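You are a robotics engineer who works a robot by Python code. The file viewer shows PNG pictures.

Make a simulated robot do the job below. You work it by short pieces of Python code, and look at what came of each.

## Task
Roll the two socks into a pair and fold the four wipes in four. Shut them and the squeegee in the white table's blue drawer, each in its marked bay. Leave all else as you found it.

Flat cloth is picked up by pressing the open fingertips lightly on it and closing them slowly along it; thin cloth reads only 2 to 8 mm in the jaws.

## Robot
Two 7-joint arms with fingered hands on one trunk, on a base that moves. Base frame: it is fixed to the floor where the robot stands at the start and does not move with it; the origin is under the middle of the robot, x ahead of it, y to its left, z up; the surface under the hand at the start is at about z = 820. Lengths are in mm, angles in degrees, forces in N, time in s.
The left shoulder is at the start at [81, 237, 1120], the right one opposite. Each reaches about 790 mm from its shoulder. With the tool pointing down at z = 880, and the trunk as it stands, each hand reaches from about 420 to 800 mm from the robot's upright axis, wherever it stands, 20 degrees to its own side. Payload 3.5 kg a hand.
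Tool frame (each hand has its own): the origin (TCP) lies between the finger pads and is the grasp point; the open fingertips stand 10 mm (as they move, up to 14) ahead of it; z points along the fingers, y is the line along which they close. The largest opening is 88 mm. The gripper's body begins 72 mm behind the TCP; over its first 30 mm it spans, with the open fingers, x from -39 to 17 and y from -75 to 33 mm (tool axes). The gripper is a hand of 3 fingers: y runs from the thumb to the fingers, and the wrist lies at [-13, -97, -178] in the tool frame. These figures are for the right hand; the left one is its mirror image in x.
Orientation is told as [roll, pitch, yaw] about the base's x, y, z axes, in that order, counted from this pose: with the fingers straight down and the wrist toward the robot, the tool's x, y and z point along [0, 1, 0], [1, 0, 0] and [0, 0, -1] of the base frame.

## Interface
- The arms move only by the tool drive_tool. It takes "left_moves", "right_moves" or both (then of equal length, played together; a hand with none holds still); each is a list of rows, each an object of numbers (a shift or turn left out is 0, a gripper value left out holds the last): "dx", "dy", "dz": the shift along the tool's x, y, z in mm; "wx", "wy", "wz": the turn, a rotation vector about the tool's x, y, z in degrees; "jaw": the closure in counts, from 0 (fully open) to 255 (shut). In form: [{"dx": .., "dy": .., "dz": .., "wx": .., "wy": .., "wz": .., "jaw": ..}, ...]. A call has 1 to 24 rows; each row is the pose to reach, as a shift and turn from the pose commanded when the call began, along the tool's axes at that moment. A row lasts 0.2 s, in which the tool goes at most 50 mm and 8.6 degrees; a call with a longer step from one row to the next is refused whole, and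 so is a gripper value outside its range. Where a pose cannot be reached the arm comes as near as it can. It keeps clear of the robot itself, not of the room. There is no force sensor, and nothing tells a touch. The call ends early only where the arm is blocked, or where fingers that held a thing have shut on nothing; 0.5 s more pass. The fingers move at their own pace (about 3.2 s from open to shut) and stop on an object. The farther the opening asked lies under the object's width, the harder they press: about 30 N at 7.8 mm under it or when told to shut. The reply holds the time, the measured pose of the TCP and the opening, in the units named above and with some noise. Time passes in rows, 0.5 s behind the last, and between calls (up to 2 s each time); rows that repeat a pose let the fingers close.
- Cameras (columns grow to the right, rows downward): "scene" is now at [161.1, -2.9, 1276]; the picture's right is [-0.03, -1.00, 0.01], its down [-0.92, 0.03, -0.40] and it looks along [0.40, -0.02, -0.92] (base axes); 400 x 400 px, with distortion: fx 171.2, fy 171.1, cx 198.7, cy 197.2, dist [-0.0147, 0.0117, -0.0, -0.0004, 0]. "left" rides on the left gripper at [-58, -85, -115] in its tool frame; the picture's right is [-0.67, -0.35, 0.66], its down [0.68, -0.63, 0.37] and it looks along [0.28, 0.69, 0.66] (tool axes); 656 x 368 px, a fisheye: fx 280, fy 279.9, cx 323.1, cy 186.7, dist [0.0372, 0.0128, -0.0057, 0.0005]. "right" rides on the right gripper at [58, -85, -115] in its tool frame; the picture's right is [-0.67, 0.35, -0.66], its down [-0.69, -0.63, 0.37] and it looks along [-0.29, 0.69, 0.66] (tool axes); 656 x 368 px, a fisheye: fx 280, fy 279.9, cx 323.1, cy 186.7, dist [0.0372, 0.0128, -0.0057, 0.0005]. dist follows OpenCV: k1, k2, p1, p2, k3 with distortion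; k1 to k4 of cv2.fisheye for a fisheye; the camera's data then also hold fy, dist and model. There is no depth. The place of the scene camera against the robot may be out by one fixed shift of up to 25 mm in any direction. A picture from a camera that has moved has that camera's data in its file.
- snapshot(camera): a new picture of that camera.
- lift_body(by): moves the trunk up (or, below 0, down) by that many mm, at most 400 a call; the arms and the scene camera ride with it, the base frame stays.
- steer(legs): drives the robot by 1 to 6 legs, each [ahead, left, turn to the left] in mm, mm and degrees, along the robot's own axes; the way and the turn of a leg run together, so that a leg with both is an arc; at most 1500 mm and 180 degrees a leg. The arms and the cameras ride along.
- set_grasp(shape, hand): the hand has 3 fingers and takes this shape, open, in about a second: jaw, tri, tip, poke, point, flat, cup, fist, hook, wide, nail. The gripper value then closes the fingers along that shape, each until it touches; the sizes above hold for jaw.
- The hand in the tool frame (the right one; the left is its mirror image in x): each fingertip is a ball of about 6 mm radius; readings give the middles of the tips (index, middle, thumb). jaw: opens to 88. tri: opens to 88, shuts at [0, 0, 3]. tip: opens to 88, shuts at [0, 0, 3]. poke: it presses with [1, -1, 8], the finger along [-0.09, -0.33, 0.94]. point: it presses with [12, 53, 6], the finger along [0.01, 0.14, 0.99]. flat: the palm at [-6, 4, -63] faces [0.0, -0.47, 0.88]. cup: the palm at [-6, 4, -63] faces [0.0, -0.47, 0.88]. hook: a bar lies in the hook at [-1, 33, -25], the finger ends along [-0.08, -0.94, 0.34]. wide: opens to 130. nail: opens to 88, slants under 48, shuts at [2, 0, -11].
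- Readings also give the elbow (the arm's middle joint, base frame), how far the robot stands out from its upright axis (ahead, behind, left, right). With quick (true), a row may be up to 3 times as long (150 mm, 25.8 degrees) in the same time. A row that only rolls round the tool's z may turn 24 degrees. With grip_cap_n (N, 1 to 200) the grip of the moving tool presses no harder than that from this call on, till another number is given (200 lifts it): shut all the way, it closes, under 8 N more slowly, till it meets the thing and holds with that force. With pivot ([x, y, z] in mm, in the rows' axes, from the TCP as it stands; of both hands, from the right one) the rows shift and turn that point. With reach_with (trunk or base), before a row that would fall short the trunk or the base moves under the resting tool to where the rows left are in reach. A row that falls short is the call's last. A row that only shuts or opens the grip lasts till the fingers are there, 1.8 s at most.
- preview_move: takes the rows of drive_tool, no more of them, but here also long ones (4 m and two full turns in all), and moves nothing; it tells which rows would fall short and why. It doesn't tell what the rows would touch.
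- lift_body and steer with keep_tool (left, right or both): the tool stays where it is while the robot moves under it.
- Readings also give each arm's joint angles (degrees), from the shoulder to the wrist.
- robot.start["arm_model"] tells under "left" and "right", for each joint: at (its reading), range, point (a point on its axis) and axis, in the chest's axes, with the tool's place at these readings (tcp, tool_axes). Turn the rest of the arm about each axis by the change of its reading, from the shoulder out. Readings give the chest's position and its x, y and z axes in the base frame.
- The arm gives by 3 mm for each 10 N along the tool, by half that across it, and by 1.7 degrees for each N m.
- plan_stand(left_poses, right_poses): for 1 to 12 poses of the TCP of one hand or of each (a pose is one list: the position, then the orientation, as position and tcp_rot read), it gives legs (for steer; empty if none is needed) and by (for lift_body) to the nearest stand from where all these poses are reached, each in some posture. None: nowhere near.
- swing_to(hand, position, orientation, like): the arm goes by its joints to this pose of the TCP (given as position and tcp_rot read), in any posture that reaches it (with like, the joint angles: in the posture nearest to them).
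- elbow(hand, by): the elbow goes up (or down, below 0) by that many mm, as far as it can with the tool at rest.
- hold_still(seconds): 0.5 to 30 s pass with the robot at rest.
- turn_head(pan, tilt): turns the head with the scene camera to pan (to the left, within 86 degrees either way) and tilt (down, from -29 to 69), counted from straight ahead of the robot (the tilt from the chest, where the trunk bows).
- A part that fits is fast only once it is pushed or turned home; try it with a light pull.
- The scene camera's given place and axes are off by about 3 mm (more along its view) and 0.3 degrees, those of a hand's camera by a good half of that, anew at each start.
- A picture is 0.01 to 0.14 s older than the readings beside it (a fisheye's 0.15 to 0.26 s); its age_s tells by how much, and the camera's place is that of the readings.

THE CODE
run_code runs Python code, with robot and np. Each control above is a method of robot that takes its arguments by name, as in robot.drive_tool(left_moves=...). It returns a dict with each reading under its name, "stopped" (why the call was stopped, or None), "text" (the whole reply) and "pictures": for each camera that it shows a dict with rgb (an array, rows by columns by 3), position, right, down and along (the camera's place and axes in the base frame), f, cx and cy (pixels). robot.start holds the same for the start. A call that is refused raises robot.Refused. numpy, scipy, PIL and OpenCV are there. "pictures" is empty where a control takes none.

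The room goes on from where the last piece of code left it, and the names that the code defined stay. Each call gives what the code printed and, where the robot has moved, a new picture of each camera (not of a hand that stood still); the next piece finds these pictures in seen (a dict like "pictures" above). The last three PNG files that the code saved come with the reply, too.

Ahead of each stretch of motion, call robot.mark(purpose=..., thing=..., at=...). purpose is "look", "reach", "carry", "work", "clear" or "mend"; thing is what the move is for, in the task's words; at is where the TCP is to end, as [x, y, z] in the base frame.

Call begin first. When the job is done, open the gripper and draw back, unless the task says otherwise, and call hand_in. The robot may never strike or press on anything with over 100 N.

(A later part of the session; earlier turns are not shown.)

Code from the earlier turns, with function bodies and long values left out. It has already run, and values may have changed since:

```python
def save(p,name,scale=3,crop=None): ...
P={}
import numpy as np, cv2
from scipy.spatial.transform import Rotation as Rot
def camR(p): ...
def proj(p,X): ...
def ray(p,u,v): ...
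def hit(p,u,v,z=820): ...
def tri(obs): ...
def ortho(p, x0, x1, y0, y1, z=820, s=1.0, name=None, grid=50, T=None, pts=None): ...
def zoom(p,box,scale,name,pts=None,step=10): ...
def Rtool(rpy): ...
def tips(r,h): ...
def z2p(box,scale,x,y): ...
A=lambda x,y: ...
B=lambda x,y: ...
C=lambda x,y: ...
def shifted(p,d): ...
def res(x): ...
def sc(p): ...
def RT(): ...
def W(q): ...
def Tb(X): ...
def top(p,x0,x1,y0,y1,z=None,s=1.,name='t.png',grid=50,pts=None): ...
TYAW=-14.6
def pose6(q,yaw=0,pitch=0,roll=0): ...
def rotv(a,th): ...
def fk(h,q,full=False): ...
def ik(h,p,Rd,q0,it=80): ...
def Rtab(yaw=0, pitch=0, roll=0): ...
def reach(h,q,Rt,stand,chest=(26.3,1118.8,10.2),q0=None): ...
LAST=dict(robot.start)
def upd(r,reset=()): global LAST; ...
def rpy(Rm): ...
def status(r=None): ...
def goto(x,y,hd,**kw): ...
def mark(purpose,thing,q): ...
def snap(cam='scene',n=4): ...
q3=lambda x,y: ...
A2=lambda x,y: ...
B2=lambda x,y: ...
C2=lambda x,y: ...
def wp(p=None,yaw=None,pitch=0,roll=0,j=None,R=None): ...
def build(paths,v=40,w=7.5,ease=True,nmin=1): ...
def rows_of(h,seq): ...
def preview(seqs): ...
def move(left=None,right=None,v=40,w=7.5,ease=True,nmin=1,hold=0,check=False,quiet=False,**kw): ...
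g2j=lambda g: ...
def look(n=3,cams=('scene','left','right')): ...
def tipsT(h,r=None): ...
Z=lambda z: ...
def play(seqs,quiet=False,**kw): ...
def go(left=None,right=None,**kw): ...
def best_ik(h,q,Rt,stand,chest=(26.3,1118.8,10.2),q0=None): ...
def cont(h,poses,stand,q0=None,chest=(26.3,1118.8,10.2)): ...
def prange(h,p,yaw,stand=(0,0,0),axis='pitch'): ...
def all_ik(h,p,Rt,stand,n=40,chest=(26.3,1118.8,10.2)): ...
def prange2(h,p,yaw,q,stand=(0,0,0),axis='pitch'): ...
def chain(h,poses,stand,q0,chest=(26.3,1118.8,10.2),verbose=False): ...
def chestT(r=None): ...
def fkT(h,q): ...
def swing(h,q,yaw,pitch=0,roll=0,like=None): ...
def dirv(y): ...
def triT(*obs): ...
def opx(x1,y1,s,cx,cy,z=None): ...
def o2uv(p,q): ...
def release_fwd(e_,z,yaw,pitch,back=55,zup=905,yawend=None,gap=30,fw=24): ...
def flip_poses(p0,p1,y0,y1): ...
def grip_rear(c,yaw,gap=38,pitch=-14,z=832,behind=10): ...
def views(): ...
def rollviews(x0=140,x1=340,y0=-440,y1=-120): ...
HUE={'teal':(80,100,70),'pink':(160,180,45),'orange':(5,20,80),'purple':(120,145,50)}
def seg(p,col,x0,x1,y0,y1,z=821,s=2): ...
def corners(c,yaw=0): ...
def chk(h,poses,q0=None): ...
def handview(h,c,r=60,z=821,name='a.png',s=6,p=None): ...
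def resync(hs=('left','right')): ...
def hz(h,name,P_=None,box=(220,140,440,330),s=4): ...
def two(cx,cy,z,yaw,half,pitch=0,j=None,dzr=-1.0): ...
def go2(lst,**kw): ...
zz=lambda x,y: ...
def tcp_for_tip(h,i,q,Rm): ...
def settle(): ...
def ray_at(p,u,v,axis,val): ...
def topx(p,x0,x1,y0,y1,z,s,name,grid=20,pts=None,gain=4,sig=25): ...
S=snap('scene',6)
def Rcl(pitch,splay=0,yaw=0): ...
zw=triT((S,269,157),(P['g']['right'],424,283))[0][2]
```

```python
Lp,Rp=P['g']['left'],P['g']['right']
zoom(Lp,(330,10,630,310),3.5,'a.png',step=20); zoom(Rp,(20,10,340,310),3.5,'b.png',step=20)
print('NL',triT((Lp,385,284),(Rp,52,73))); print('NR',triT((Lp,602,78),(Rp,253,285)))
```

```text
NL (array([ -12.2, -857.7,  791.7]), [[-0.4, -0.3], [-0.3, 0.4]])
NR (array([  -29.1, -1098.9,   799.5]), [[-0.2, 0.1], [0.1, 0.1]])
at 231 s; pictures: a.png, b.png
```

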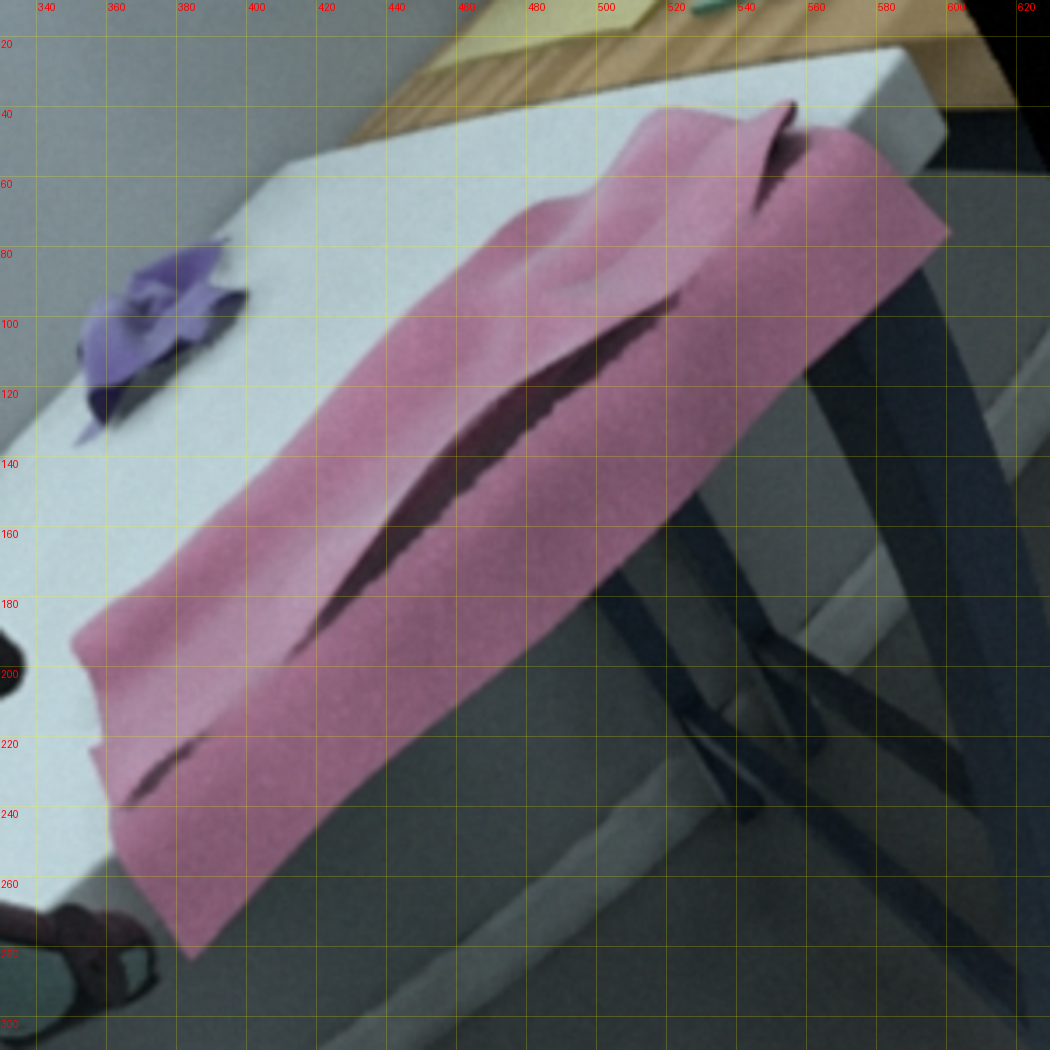

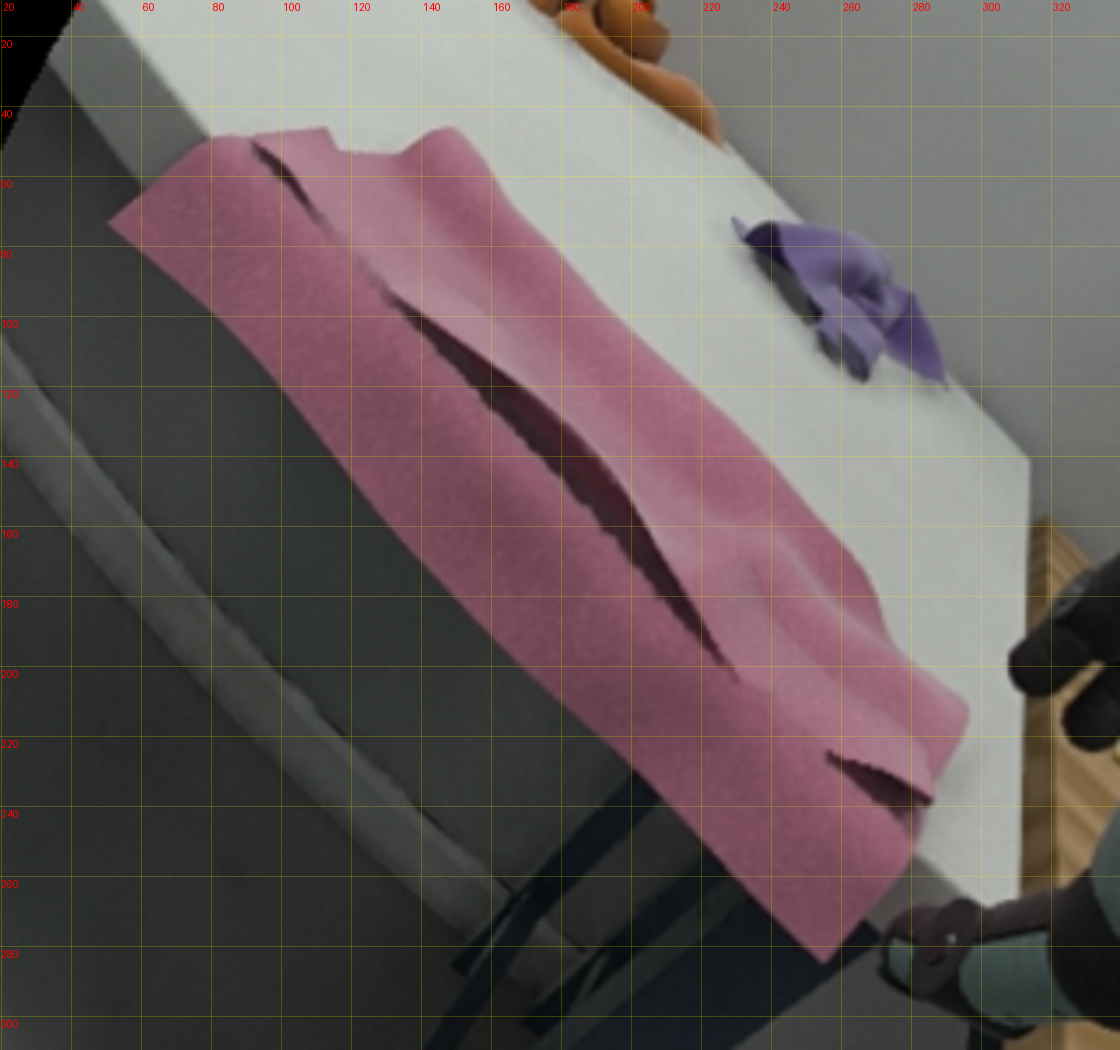

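```python
zl=lambda x,y:z2p((330,10),3.5,x,y); zr=lambda x,y:z2p((20,10),3.5,x,y)
print('NL',triT((Lp,*zl(191,960)),(Rp,*zr(107,222))),'NR',triT((Lp,*zl(952,232)),(Rp,*zr(823,963))))
for p,uv in((Lp,zl(75,882)),(Rp,zr(940,878)),(Rp,zr(150,62)),(Lp,zl(880,85))): print('edge',np.round(Tb(hit(p,*uv,z=820)),1))
print('slab bottom',ray_at(Lp,*zl(947,130),0,3),ray_at(Rp,*zr(100,130),0,3))
print('side edge at table edge: L',np.round(Tb(hit(Lp,*zl(112,855),z=821))),'R',np.round(Tb(hit(Rp,*zr(914,852),z=821))))
def armpts(h,q):
    pc,Rc=chestT(); x,Rm,pts,axs=fk(h,q,True); return np.round(Tb(pc+pts@Rc.T))
b=LAST['robot x, y, heading']; st=(*Tb([b[0],b[1],0])[:2],b[2]-TYAW)
q,e=reach('right',[-2,-1083,812],Rtab(0,-75),st,q0=LAST['right_joint angles']); print(e,q); print(armpts('right',q)[3:])
q,e=reach('left',[-2,-876,812],Rtab(0,-75),st,q0=LAST['left_joint angles']); print(e,q); print(armpts('left',q)[3:])
```

```text
NL (array([ -14.3, -858.1,  793. ]), [[0.3, 0.6], [0.6, -0.3]]) NR (array([  -29.3, -1099.4,   801.1]), [[0.0, 0.2], [0.2, -0.0]])
edge [   5.2 -846.8  820. ]
edge [-1.0000e-01 -1.1131e+03  8.2000e+02]
edge [ 7.000e-01 -8.301e+02  8.200e+02]
edge [    3.3 -1131.2   820. ]
slab bottom [    3. -1146.   797.] [   3. -823.  795.]
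side edge at table edge: L [   2. -860.  821.] R [   -0. -1104.   821.]
0.023283101857425628 [  50.52391437   34.04662127  -87.64254704   88.96562125  -32.71533235
 -110.5311984   156.3764985 ]
[[ -267. -1328.   918.]
 [ -232. -1263.   857.]
 [ -197. -1096.   764.]
 [ -146. -1096.   784.]]
0.0013473768878587671 [ 36.99187858  30.19860354 -68.37490505  88.11816071 -55.84899002
 -89.94856062 143.31681307]
[[-322. -630.  875.]
 [-273. -695.  824.]
 [-196. -863.  764.]
 [-145. -863.  784.]]
at 231 s; pictures: none, as the robot has not moved
```

```python
go([wp([-55,-878,835],0,-60,j=g2j(62)),wp([-35,-877,813],0,-75),wp([-3,-877,811],0,-75)],[wp([-60,-1083,835],0,-60,j=g2j(62)),wp([-45,-1083,815],0,-75),wp([-5,-1083,814],0,-75)],v=[30,25,14])
P['g']=look(); print(tipsT('left'),tipsT('right'))
hz('left','a.png',P['g'],box=(240,60,600,368),s=2.5); hz('right','b.png',P['g'],box=(60,60,420,368),s=2.5)
```

```text
t 233.5 stopped None stand [-547. -979.] 0.3 chest z 1118.3
  left [  -3.1 -876.8  811.3] cmd [  -3. -877.  811.] rpy [  0.5 -74.7  -0.6] gap 64.3 [[-5.2, 36.4, 4.3], [8.1, 36.0, 4.1], [0.4, -38.8, 3.6]] q [38, 31, -70, 90, -53, -92, 143]
  right [   -4.7 -1082.3   814.6] cmd [   -5. -1083.   814.] rpy [  0.1 -75.1   0. ] gap 62.9 [[5.3, 36.6, 2.9], [-9.4, 36.7, 3.0], [0.1, -37.0, 3.1]] q [52, 35, -90, 92, -30, -114, 158]
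[[  10.68332397 -882.10554166  845.26330509]
 [  10.41219491 -868.80422486  844.9608806 ]
 [  -9.82252702 -876.29681212  772.92618643]] [[    7.48144938 -1076.94802589   849.22605908]
 [    7.62859378 -1091.64782896   849.29038636]
 [  -11.24147873 -1082.1476689    778.0470195 ]]
at 233 s; pictures: scene, right, left, a.png, b.png
```

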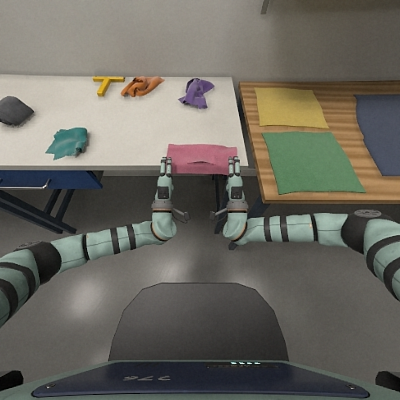

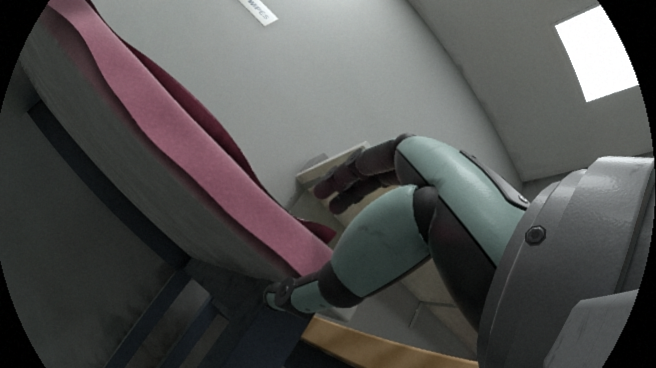

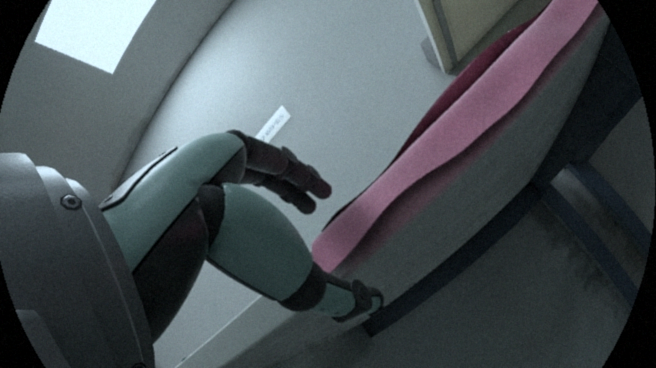

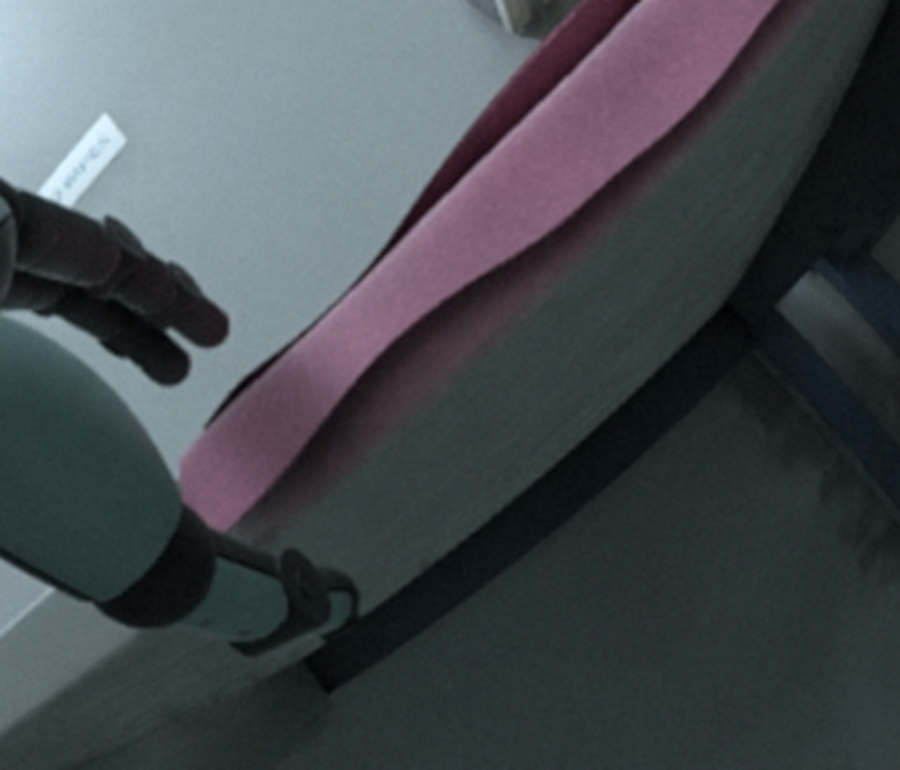

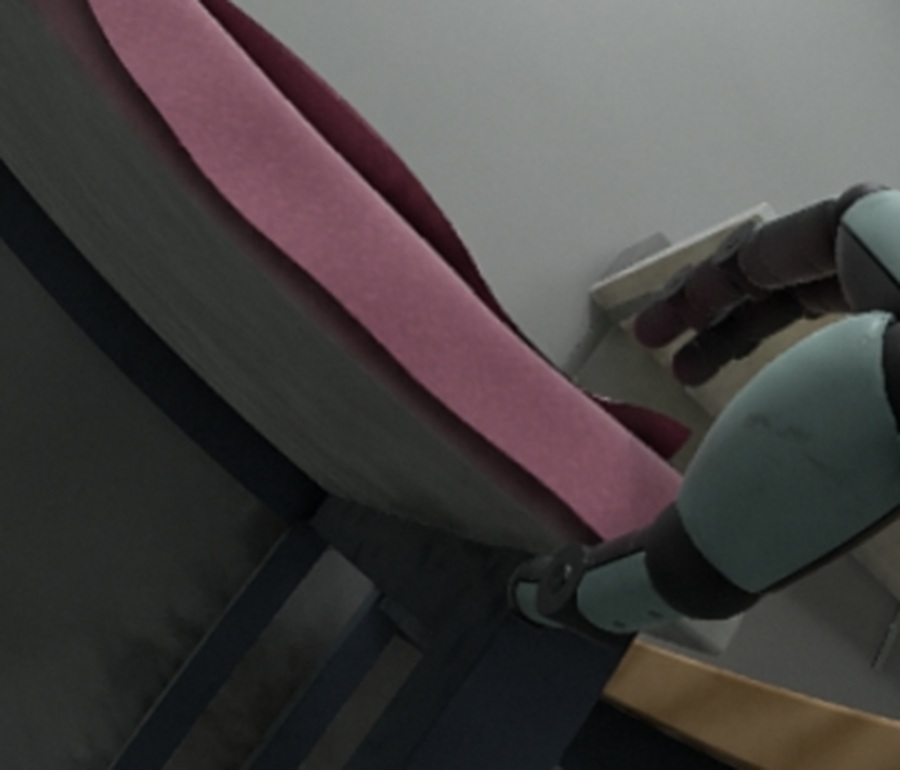

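```python
go([wp([-10,-877,816],0,-75,j=g2j(36)),wp([-12,-877,822],0,-75,j=255)],[wp([-11,-1083,817],0,-75,j=g2j(36)),wp([-14,-1083,822],0,-75,j=255)],ease=False,hold=2,grip_cap_n=12)
P['g']=look()
hz('left','a.png',P['g'],box=(240,60,600,368),s=2.5); hz('right','b.png',P['g'],box=(60,60,420,368),s=2.5)
```

```text
t 238.6 stopped None stand [-547. -979.] 0.3 chest z 1118.3
  left [ -12.8 -877.4  822.3] cmd [ -12. -877.  822.] rpy [  0.4 -74.8  -0.6] gap 5.0 [[-4.6, 8.1, 2.4], [8.9, 6.3, 0.5], [-0.4, -3.8, 1.1]] q [37, 32, -70, 94, -53, -93, 141]
  right [  -14.2 -1083.1   821.8] cmd [  -14. -1083.   822.] rpy [  0.1 -75.    0.1] gap 7.9 [[3.6, 6.4, 1.8], [-8.8, 7.2, 0.8], [-0.2, -3.7, -0.2]] q [52, 36, -90, 95, -30, -115, 156]
at 239 s; pictures: scene, right, left, a.png, b.png
```

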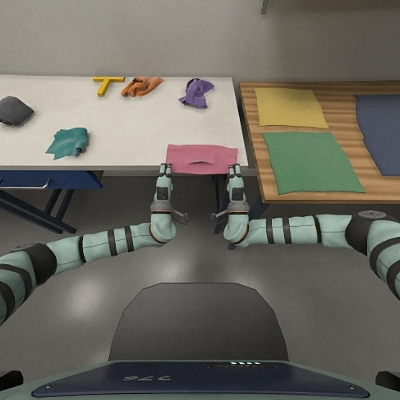

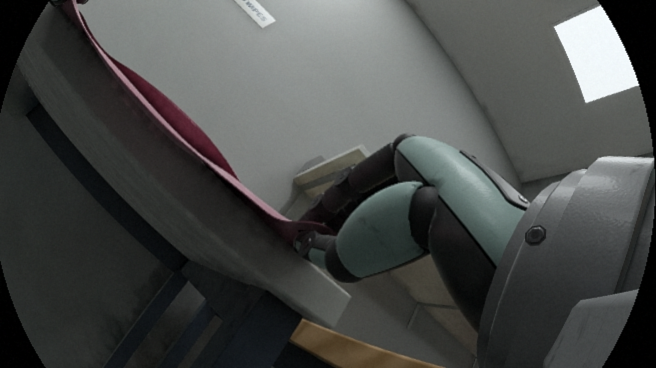

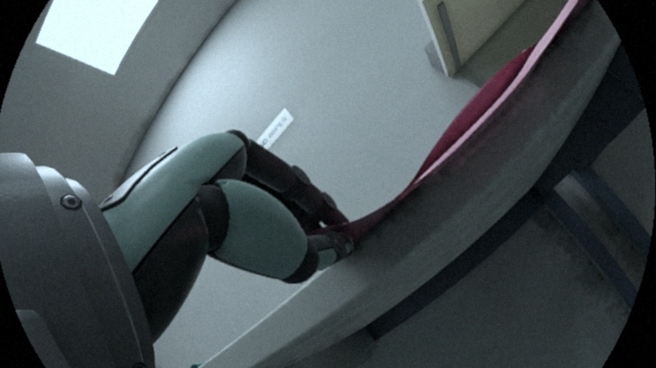

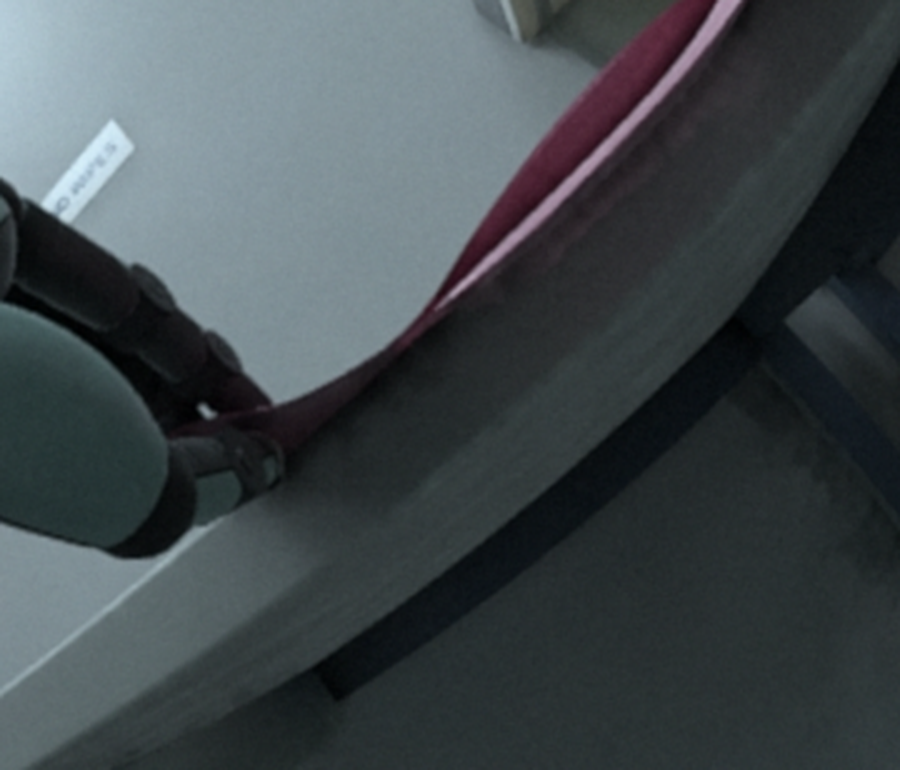

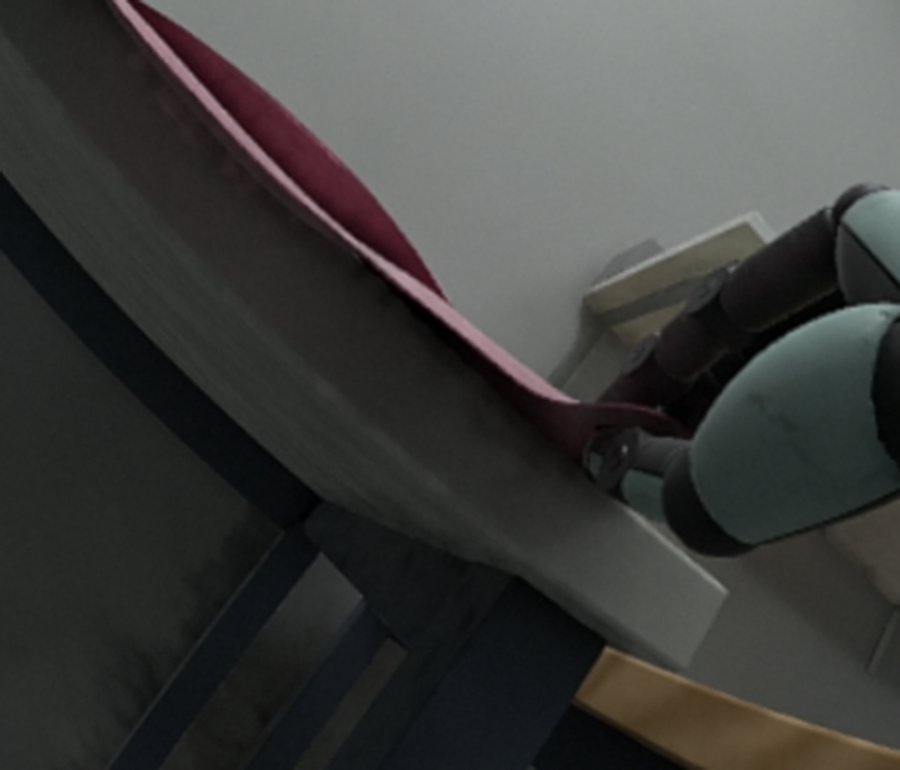

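```python
mark('mend','pink wipe, let it hang open',[20,-980,1090])
go2([two(-8,-980,860,0,103,-68,dzr=0),two(10,-980,960,0,103,-45,dzr=0),two(20,-980,1090,0,103,-22,dzr=0)],v=[20,30,30])
P['g']=look()
save(snap('scene',6),'c.png',6,(110,50,300,220))
```

```text
t 241.4 stopped None stand [-547. -979.] 0.3 chest z 1118.6
  left [  20.4 -877.3 1090.3] cmd [  20. -877. 1090.] rpy [  0.1 -22.1  -0.1] gap 4.6 [[-3.0, 7.1, 3.5], [9.1, 4.7, 1.2], [-0.4, -3.8, 1.1]] q [68, 24, -19, 116, 68, -142, 96]
  right [   19.9 -1082.6  1090.7] cmd [   20. -1083.  1090.] rpy [  0.1 -22.2  -0.1] gap 7.9 [[4.0, 7.4, 2.4], [-8.8, 7.2, 0.8], [0.3, -3.6, 0.2]] q [89, 55, -53, 118, 78, -113, 112]
at 242 s; pictures: scene, right, left, c.png
```

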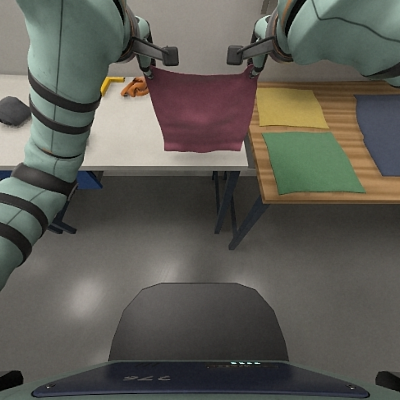

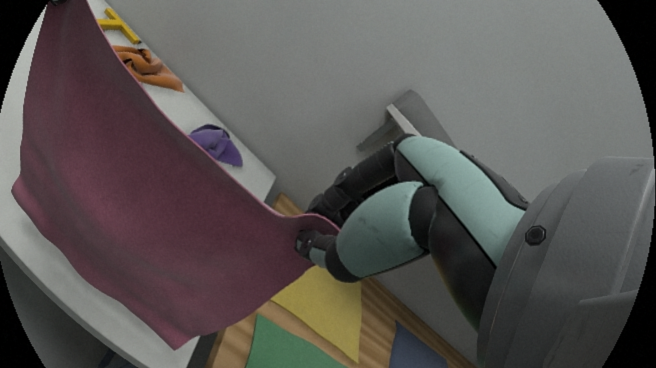

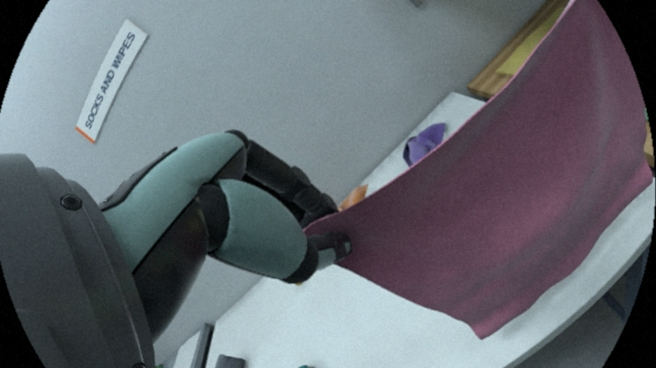

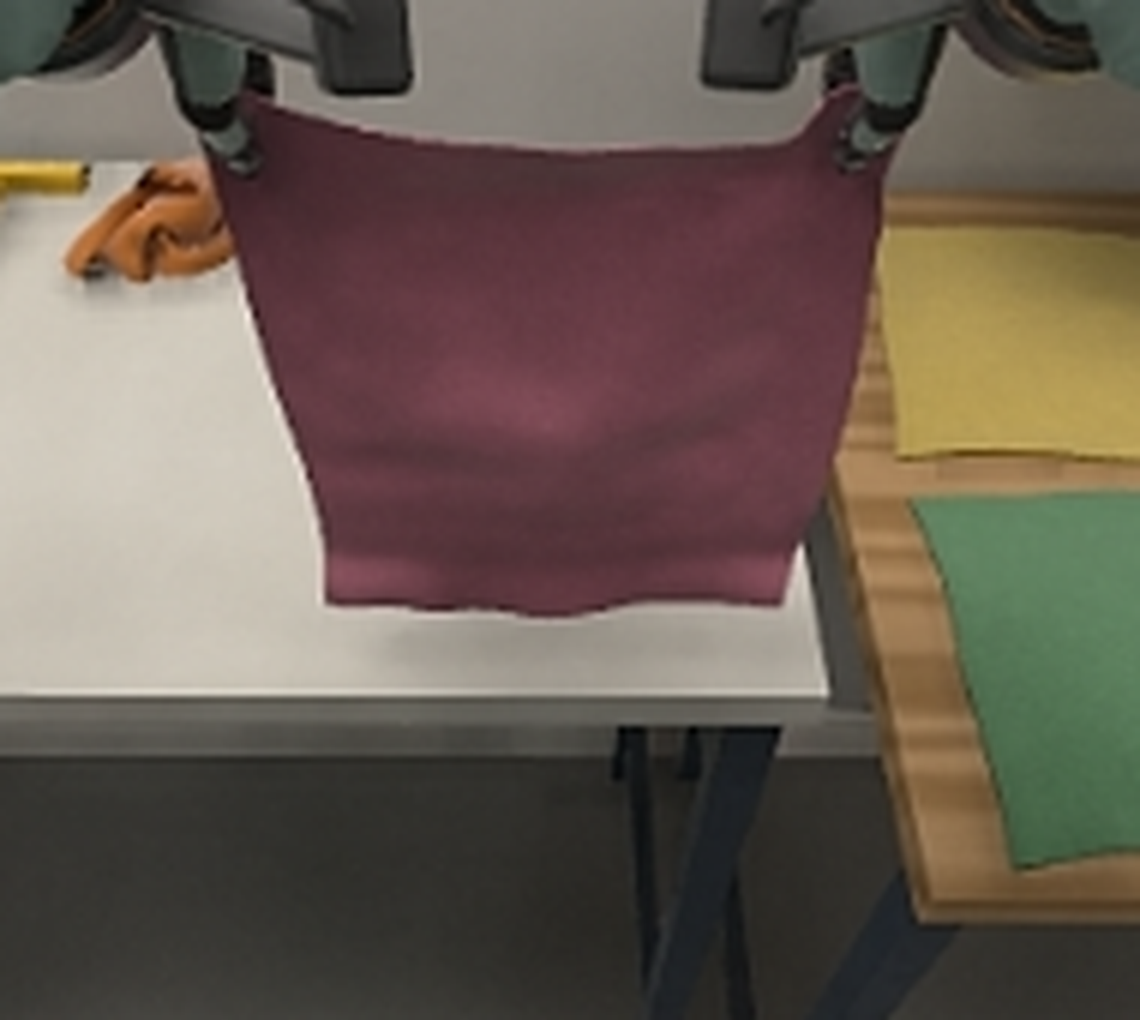

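```python
status()
```

```text
t 241.4 stopped None stand [-547. -979.] 0.3 chest z 1118.6
  left [  20.4 -877.3 1090.3] cmd [  20. -877. 1090.] rpy [  0.1 -22.1  -0.1] gap 4.6 [[-3.0, 7.1, 3.5], [9.1, 4.7, 1.2], [-0.4, -3.8, 1.1]] q [68, 24, -19, 116, 68, -142, 96]
  right [   19.9 -1082.6  1090.7] cmd [   20. -1083.  1090.] rpy [  0.1 -22.2  -0.1] gap 7.9 [[4.0, 7.4, 2.4], [-8.8, 7.2, 0.8], [0.3, -3.6, 0.2]] q [89, 55, -53, 118, 78, -113, 112]
at 242 s; pictures: none, as the robot has not moved
```

```python
P=look()
save(P['scene'],'s.png',2.5)
save(P['left'],'l.png',1.3)
save(P['right'],'r.png',1.3)
```

```text
at 242 s; pictures: s.png, l.png, r.png
```

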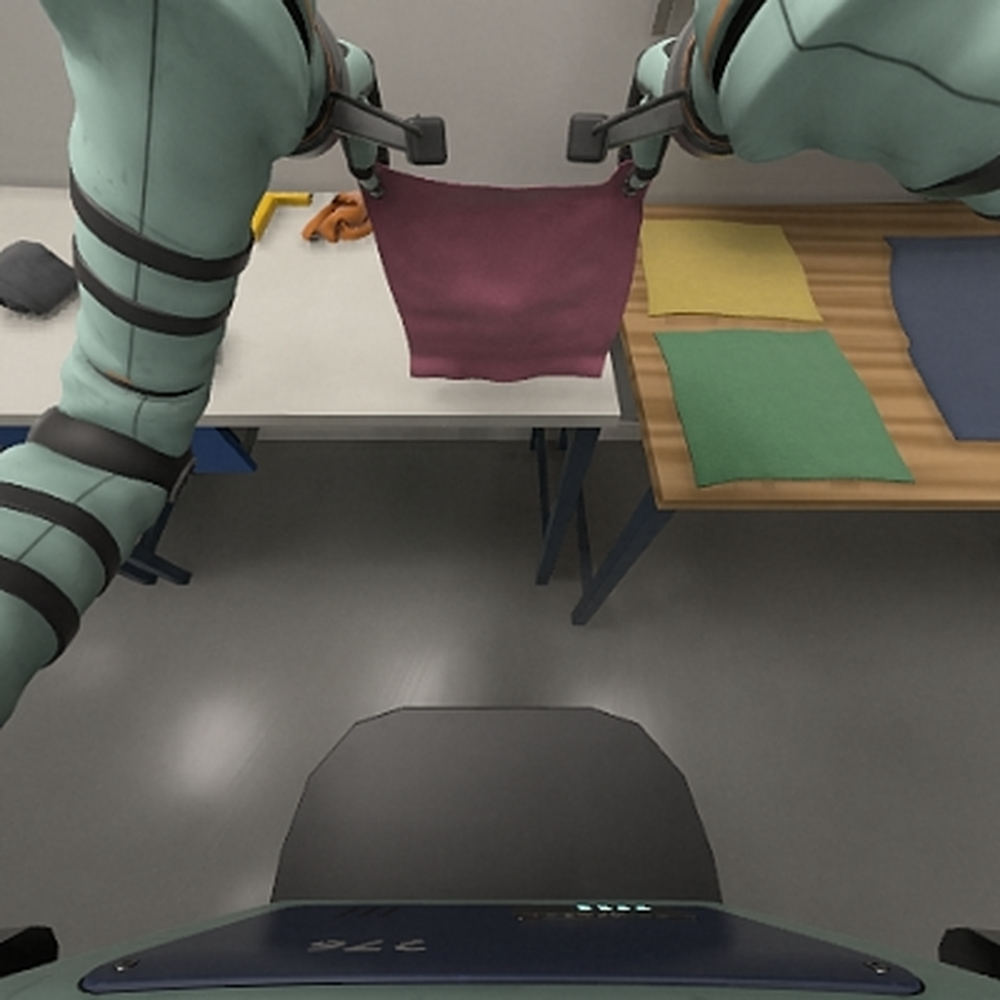

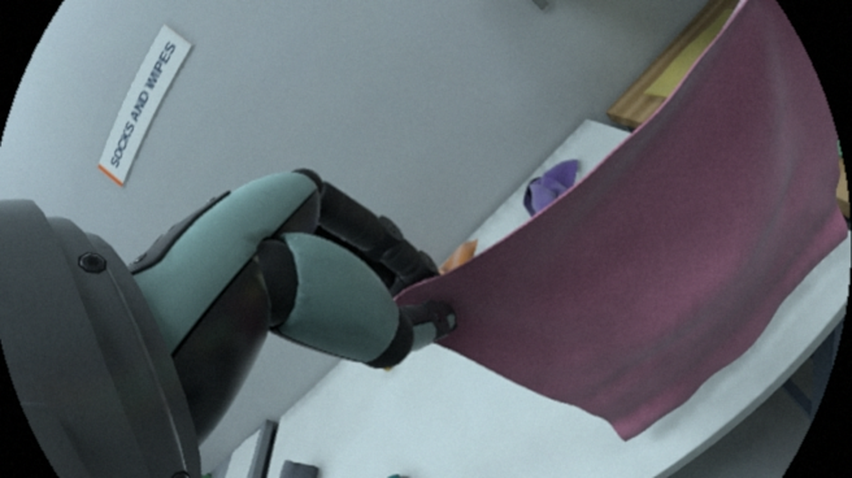

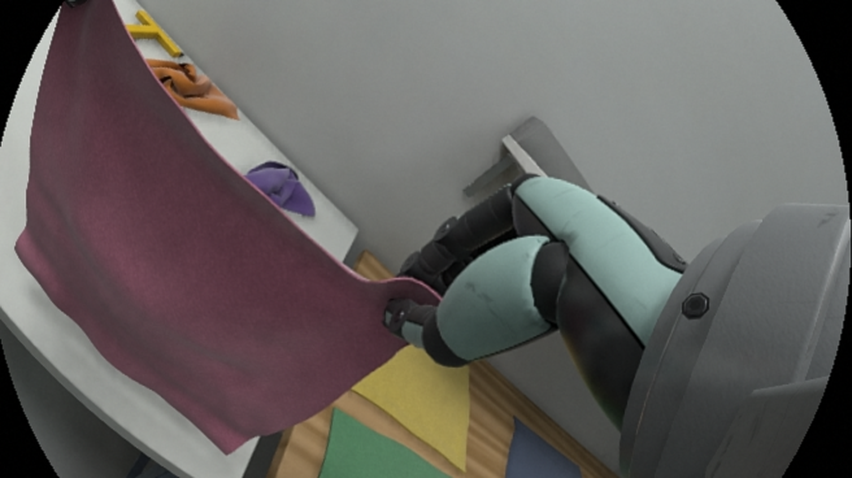

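```python
print(triT((P['left'],481,338.5),(P['right'],11.5,190),(P['scene'],164.2,150.2)))
print(triT((P['left'],650,181),(P['right'],175,348.5),(P['scene'],240.6,150.2)))
print(triT((P['left'],481,338.5),(P['right'],11.5,190)))
print(triT((P['left'],650,181),(P['right'],175,348.5)))
zoom(P['left'],(280,180,400,290),7,'a.png')
zoom(P['right'],(260,180,380,290),7,'b.png')
print(tipsT('left'),tipsT('right'))
print(HUE)
```

```text
(array([  30.9, -866.1,  865.1]), [[-0.7, -0.1], [-0.2, 1.7], [-0.1, -0.3]])
(array([   20.7, -1106.4,   874.5]), [[-0.8, -0.2], [1.3, 2.0], [-0.6, -0.0]])
(array([  27.9, -868.7,  873. ]), [[-0.3, -0.8], [-0.7, 0.4]])
(array([   16.9, -1101.4,   883.7]), [[-0.6, -0.7], [-0.5, 0.7]])
[[  28.31729093 -880.30331257 1089.72349571]
 [  25.24147859 -868.20195852 1090.97113695]
 [  17.31803204 -877.68830402 1087.85052102]] [[   27.61259798 -1078.57850459  1091.2803996 ]
 [   26.80897671 -1091.37989454  1092.66553798]
 [   16.59276543 -1082.26311106  1089.15508412]]
{'teal': (80, 100, 70), 'pink': (160, 180, 45), 'orange': (5, 20, 80), 'purple': (120, 145, 50)}
at 242 s; pictures: a.png, b.png
```

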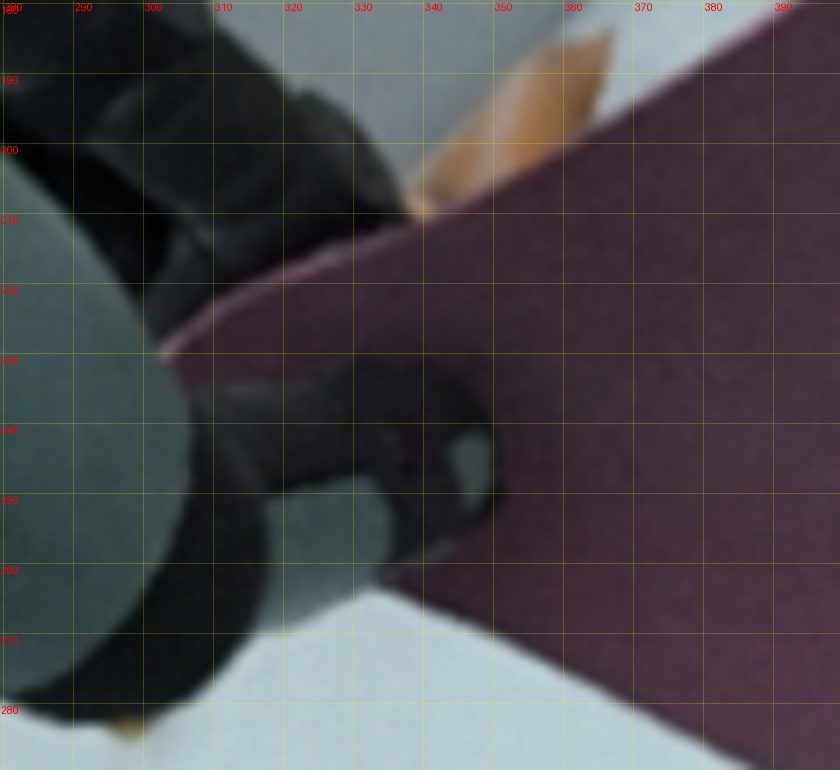

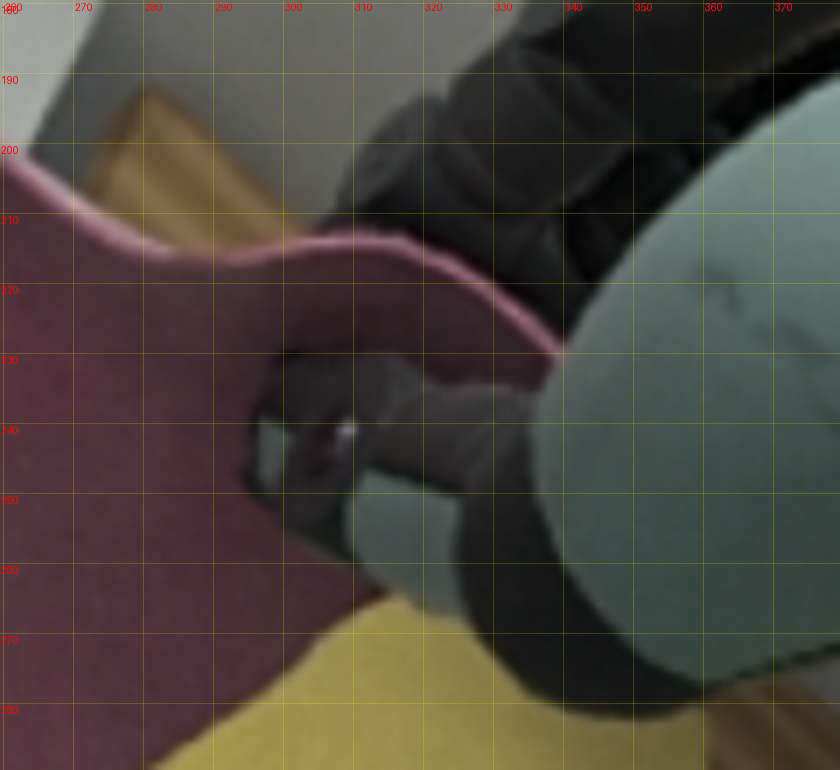

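```python
mark('work','pink wipe: first fold',(40,-980,838))
def pk(x,z,pitch,j=None,yl=-877,yr=-1083,dzr=-1): return wp((x,yl,z),0,pitch,j=j),wp((x,yr,z+dzr),0,pitch,j=j)
go2([pk(20,1050,-22),pk(48,1026,-20),pk(92,986,-18),pk(132,950,-18),pk(146,932,-20)],v=30)
P=look()
save(P['scene'],'s.png',3,(100,20,330,220))
save(P['left'],'l.png',1.3)
save(P['right'],'r.png',1.3)
```

```text
t 244.6 stopped None stand [-547. -979.] 0.3 chest z 1119.2
  left [ 145.9 -876.9  931.4] cmd [ 146. -877.  932.] rpy [  0.1 -19.9  -0.1] gap 4.6 [[-3.0, 7.1, 3.5], [9.1, 4.7, 1.2], [-0.4, -3.8, 1.1]] q [64, 28, -35, 85, 37, -86, 73]
  right [  145.7 -1083.2   931.3] cmd [  146. -1083.   931.] rpy [ -0.3 -19.8   0.2] gap 7.9 [[4.0, 7.4, 2.4], [-8.8, 7.2, 0.8], [0.3, -3.6, 0.2]] q [77, 41, -60, 86, 47, -78, 90]
at 245 s; pictures: scene, right, left, s.png, l.png, r.png
```

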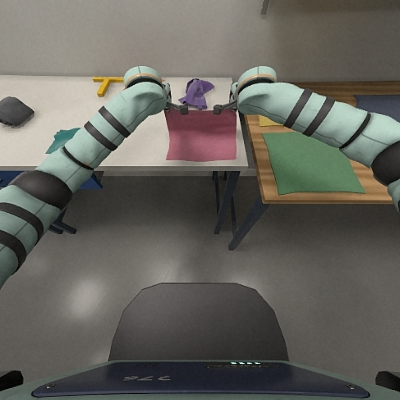

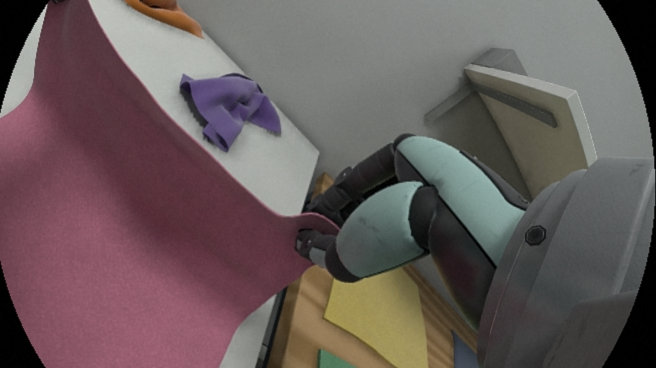

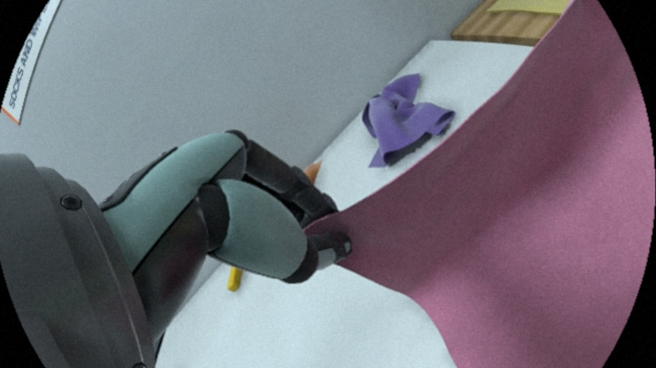

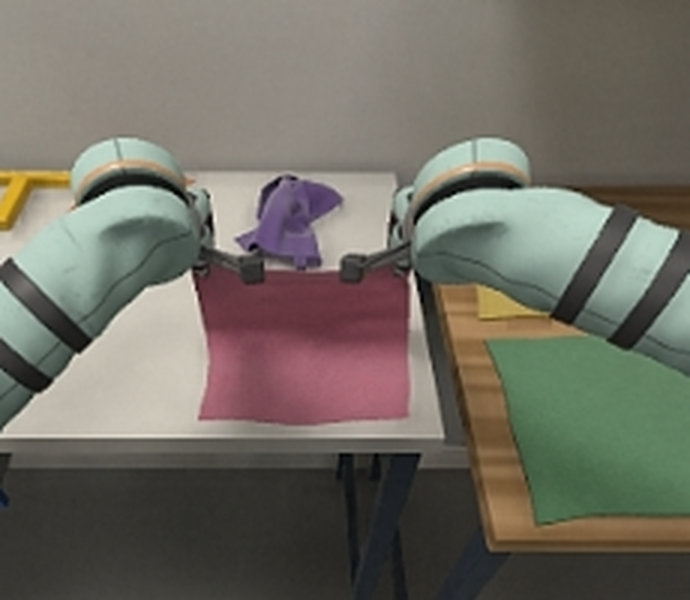

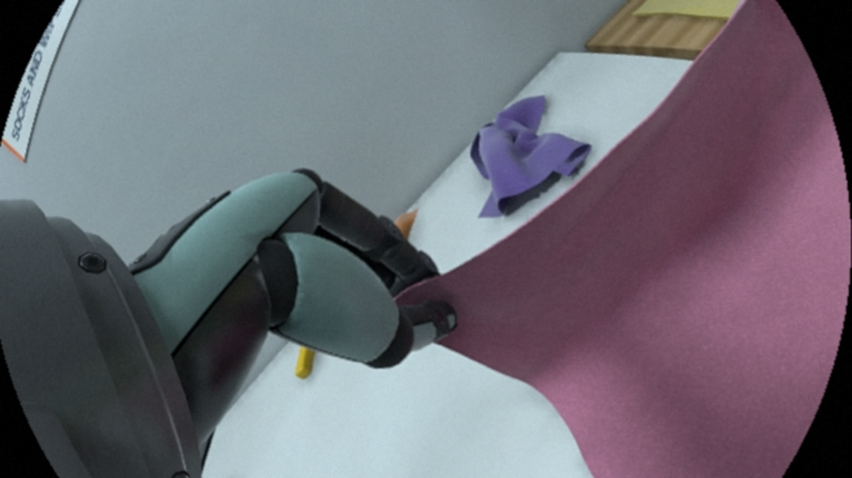

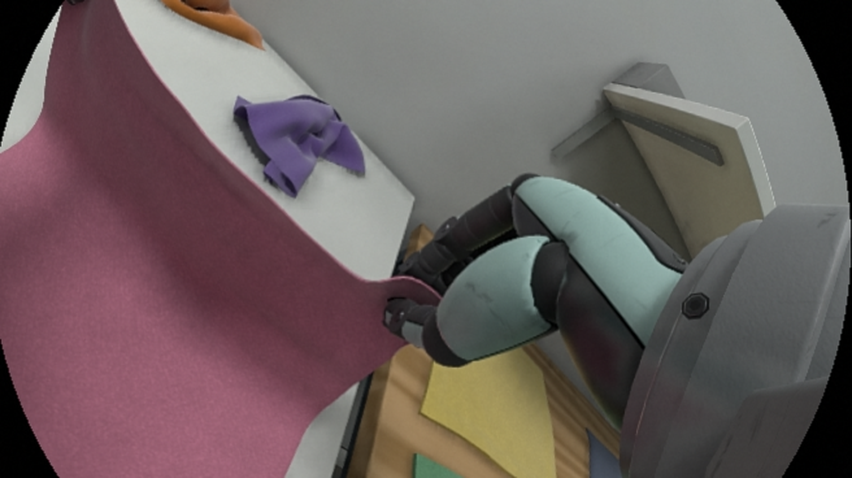

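```python
PP1=P
top(P['scene'],-30,220,-1160,-820,s=3,name='a.png',grid=20)
c=seg(P['scene'],'pink',-20,110,-1150,-820); print(corners(c))
```

```text
{'FL': array([ 110., -868.]), 'FR': array([  110., -1112.]), 'NL': array([  32.5, -866. ]), 'NR': array([   36., -1101.])}
at 245 s; pictures: a.png
```

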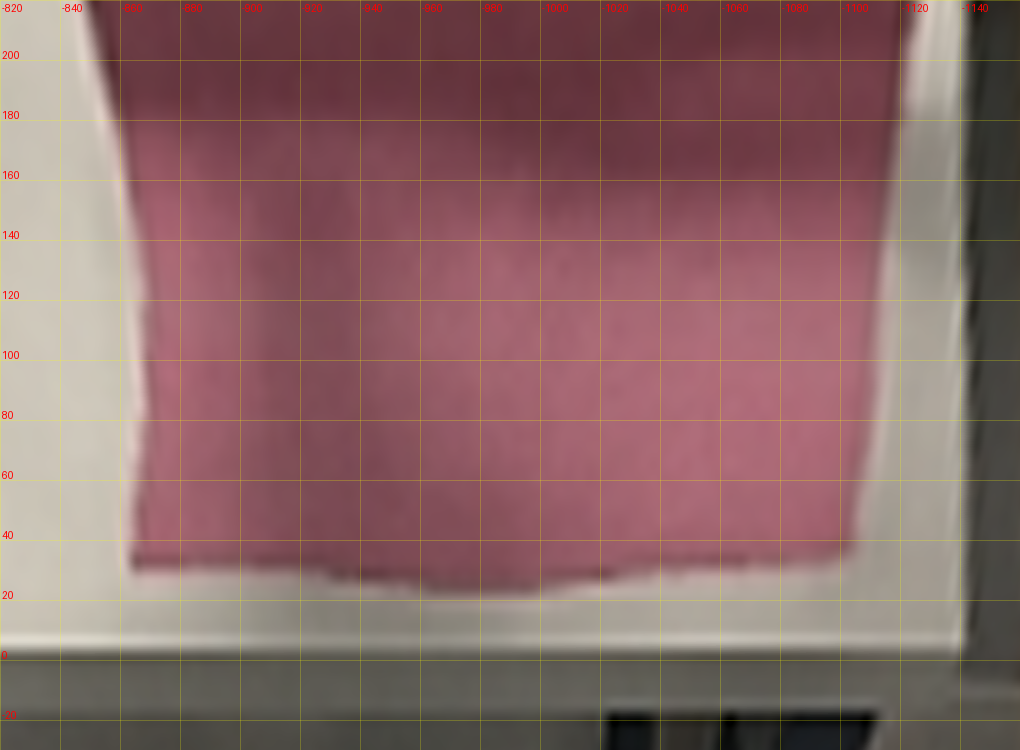

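```python
yl,yr=-879,-1086
go2([pk(118,916,-30,yl=-878,yr=-1084),pk(84,886,-42,yl=yl,yr=yr),pk(58,853,-54,yl=yl,yr=yr)],v=26)
P=look()
save(P['scene'],'s.png',5,(130,80,280,190))
save(P['left'],'l.png',1.5)
save(P['right'],'r.png',1.5)
```

```text
t 246.4 stopped None stand [-547. -979.] 0.3 chest z 1118.6
  left [  57.2 -879.6  852.8] cmd [  58. -879.  853.] rpy [ -0.2 -53.7   0.2] gap 4.6 [[-3.0, 7.1, 3.5], [9.1, 4.7, 1.2], [-0.4, -3.8, 1.1]] q [38, 30, -50, 101, -29, -70, 105]
  right [   58.  -1086.    852.2] cmd [   58. -1086.   852.] rpy [  0.  -53.9   0.1] gap 7.9 [[4.0, 7.4, 2.4], [-8.8, 7.2, 0.8], [0.3, -3.6, 0.2]] q [53, 41, -70, 102, -16, -85, 126]
at 246 s; pictures: scene, right, left, s.png, l.png, r.png
```

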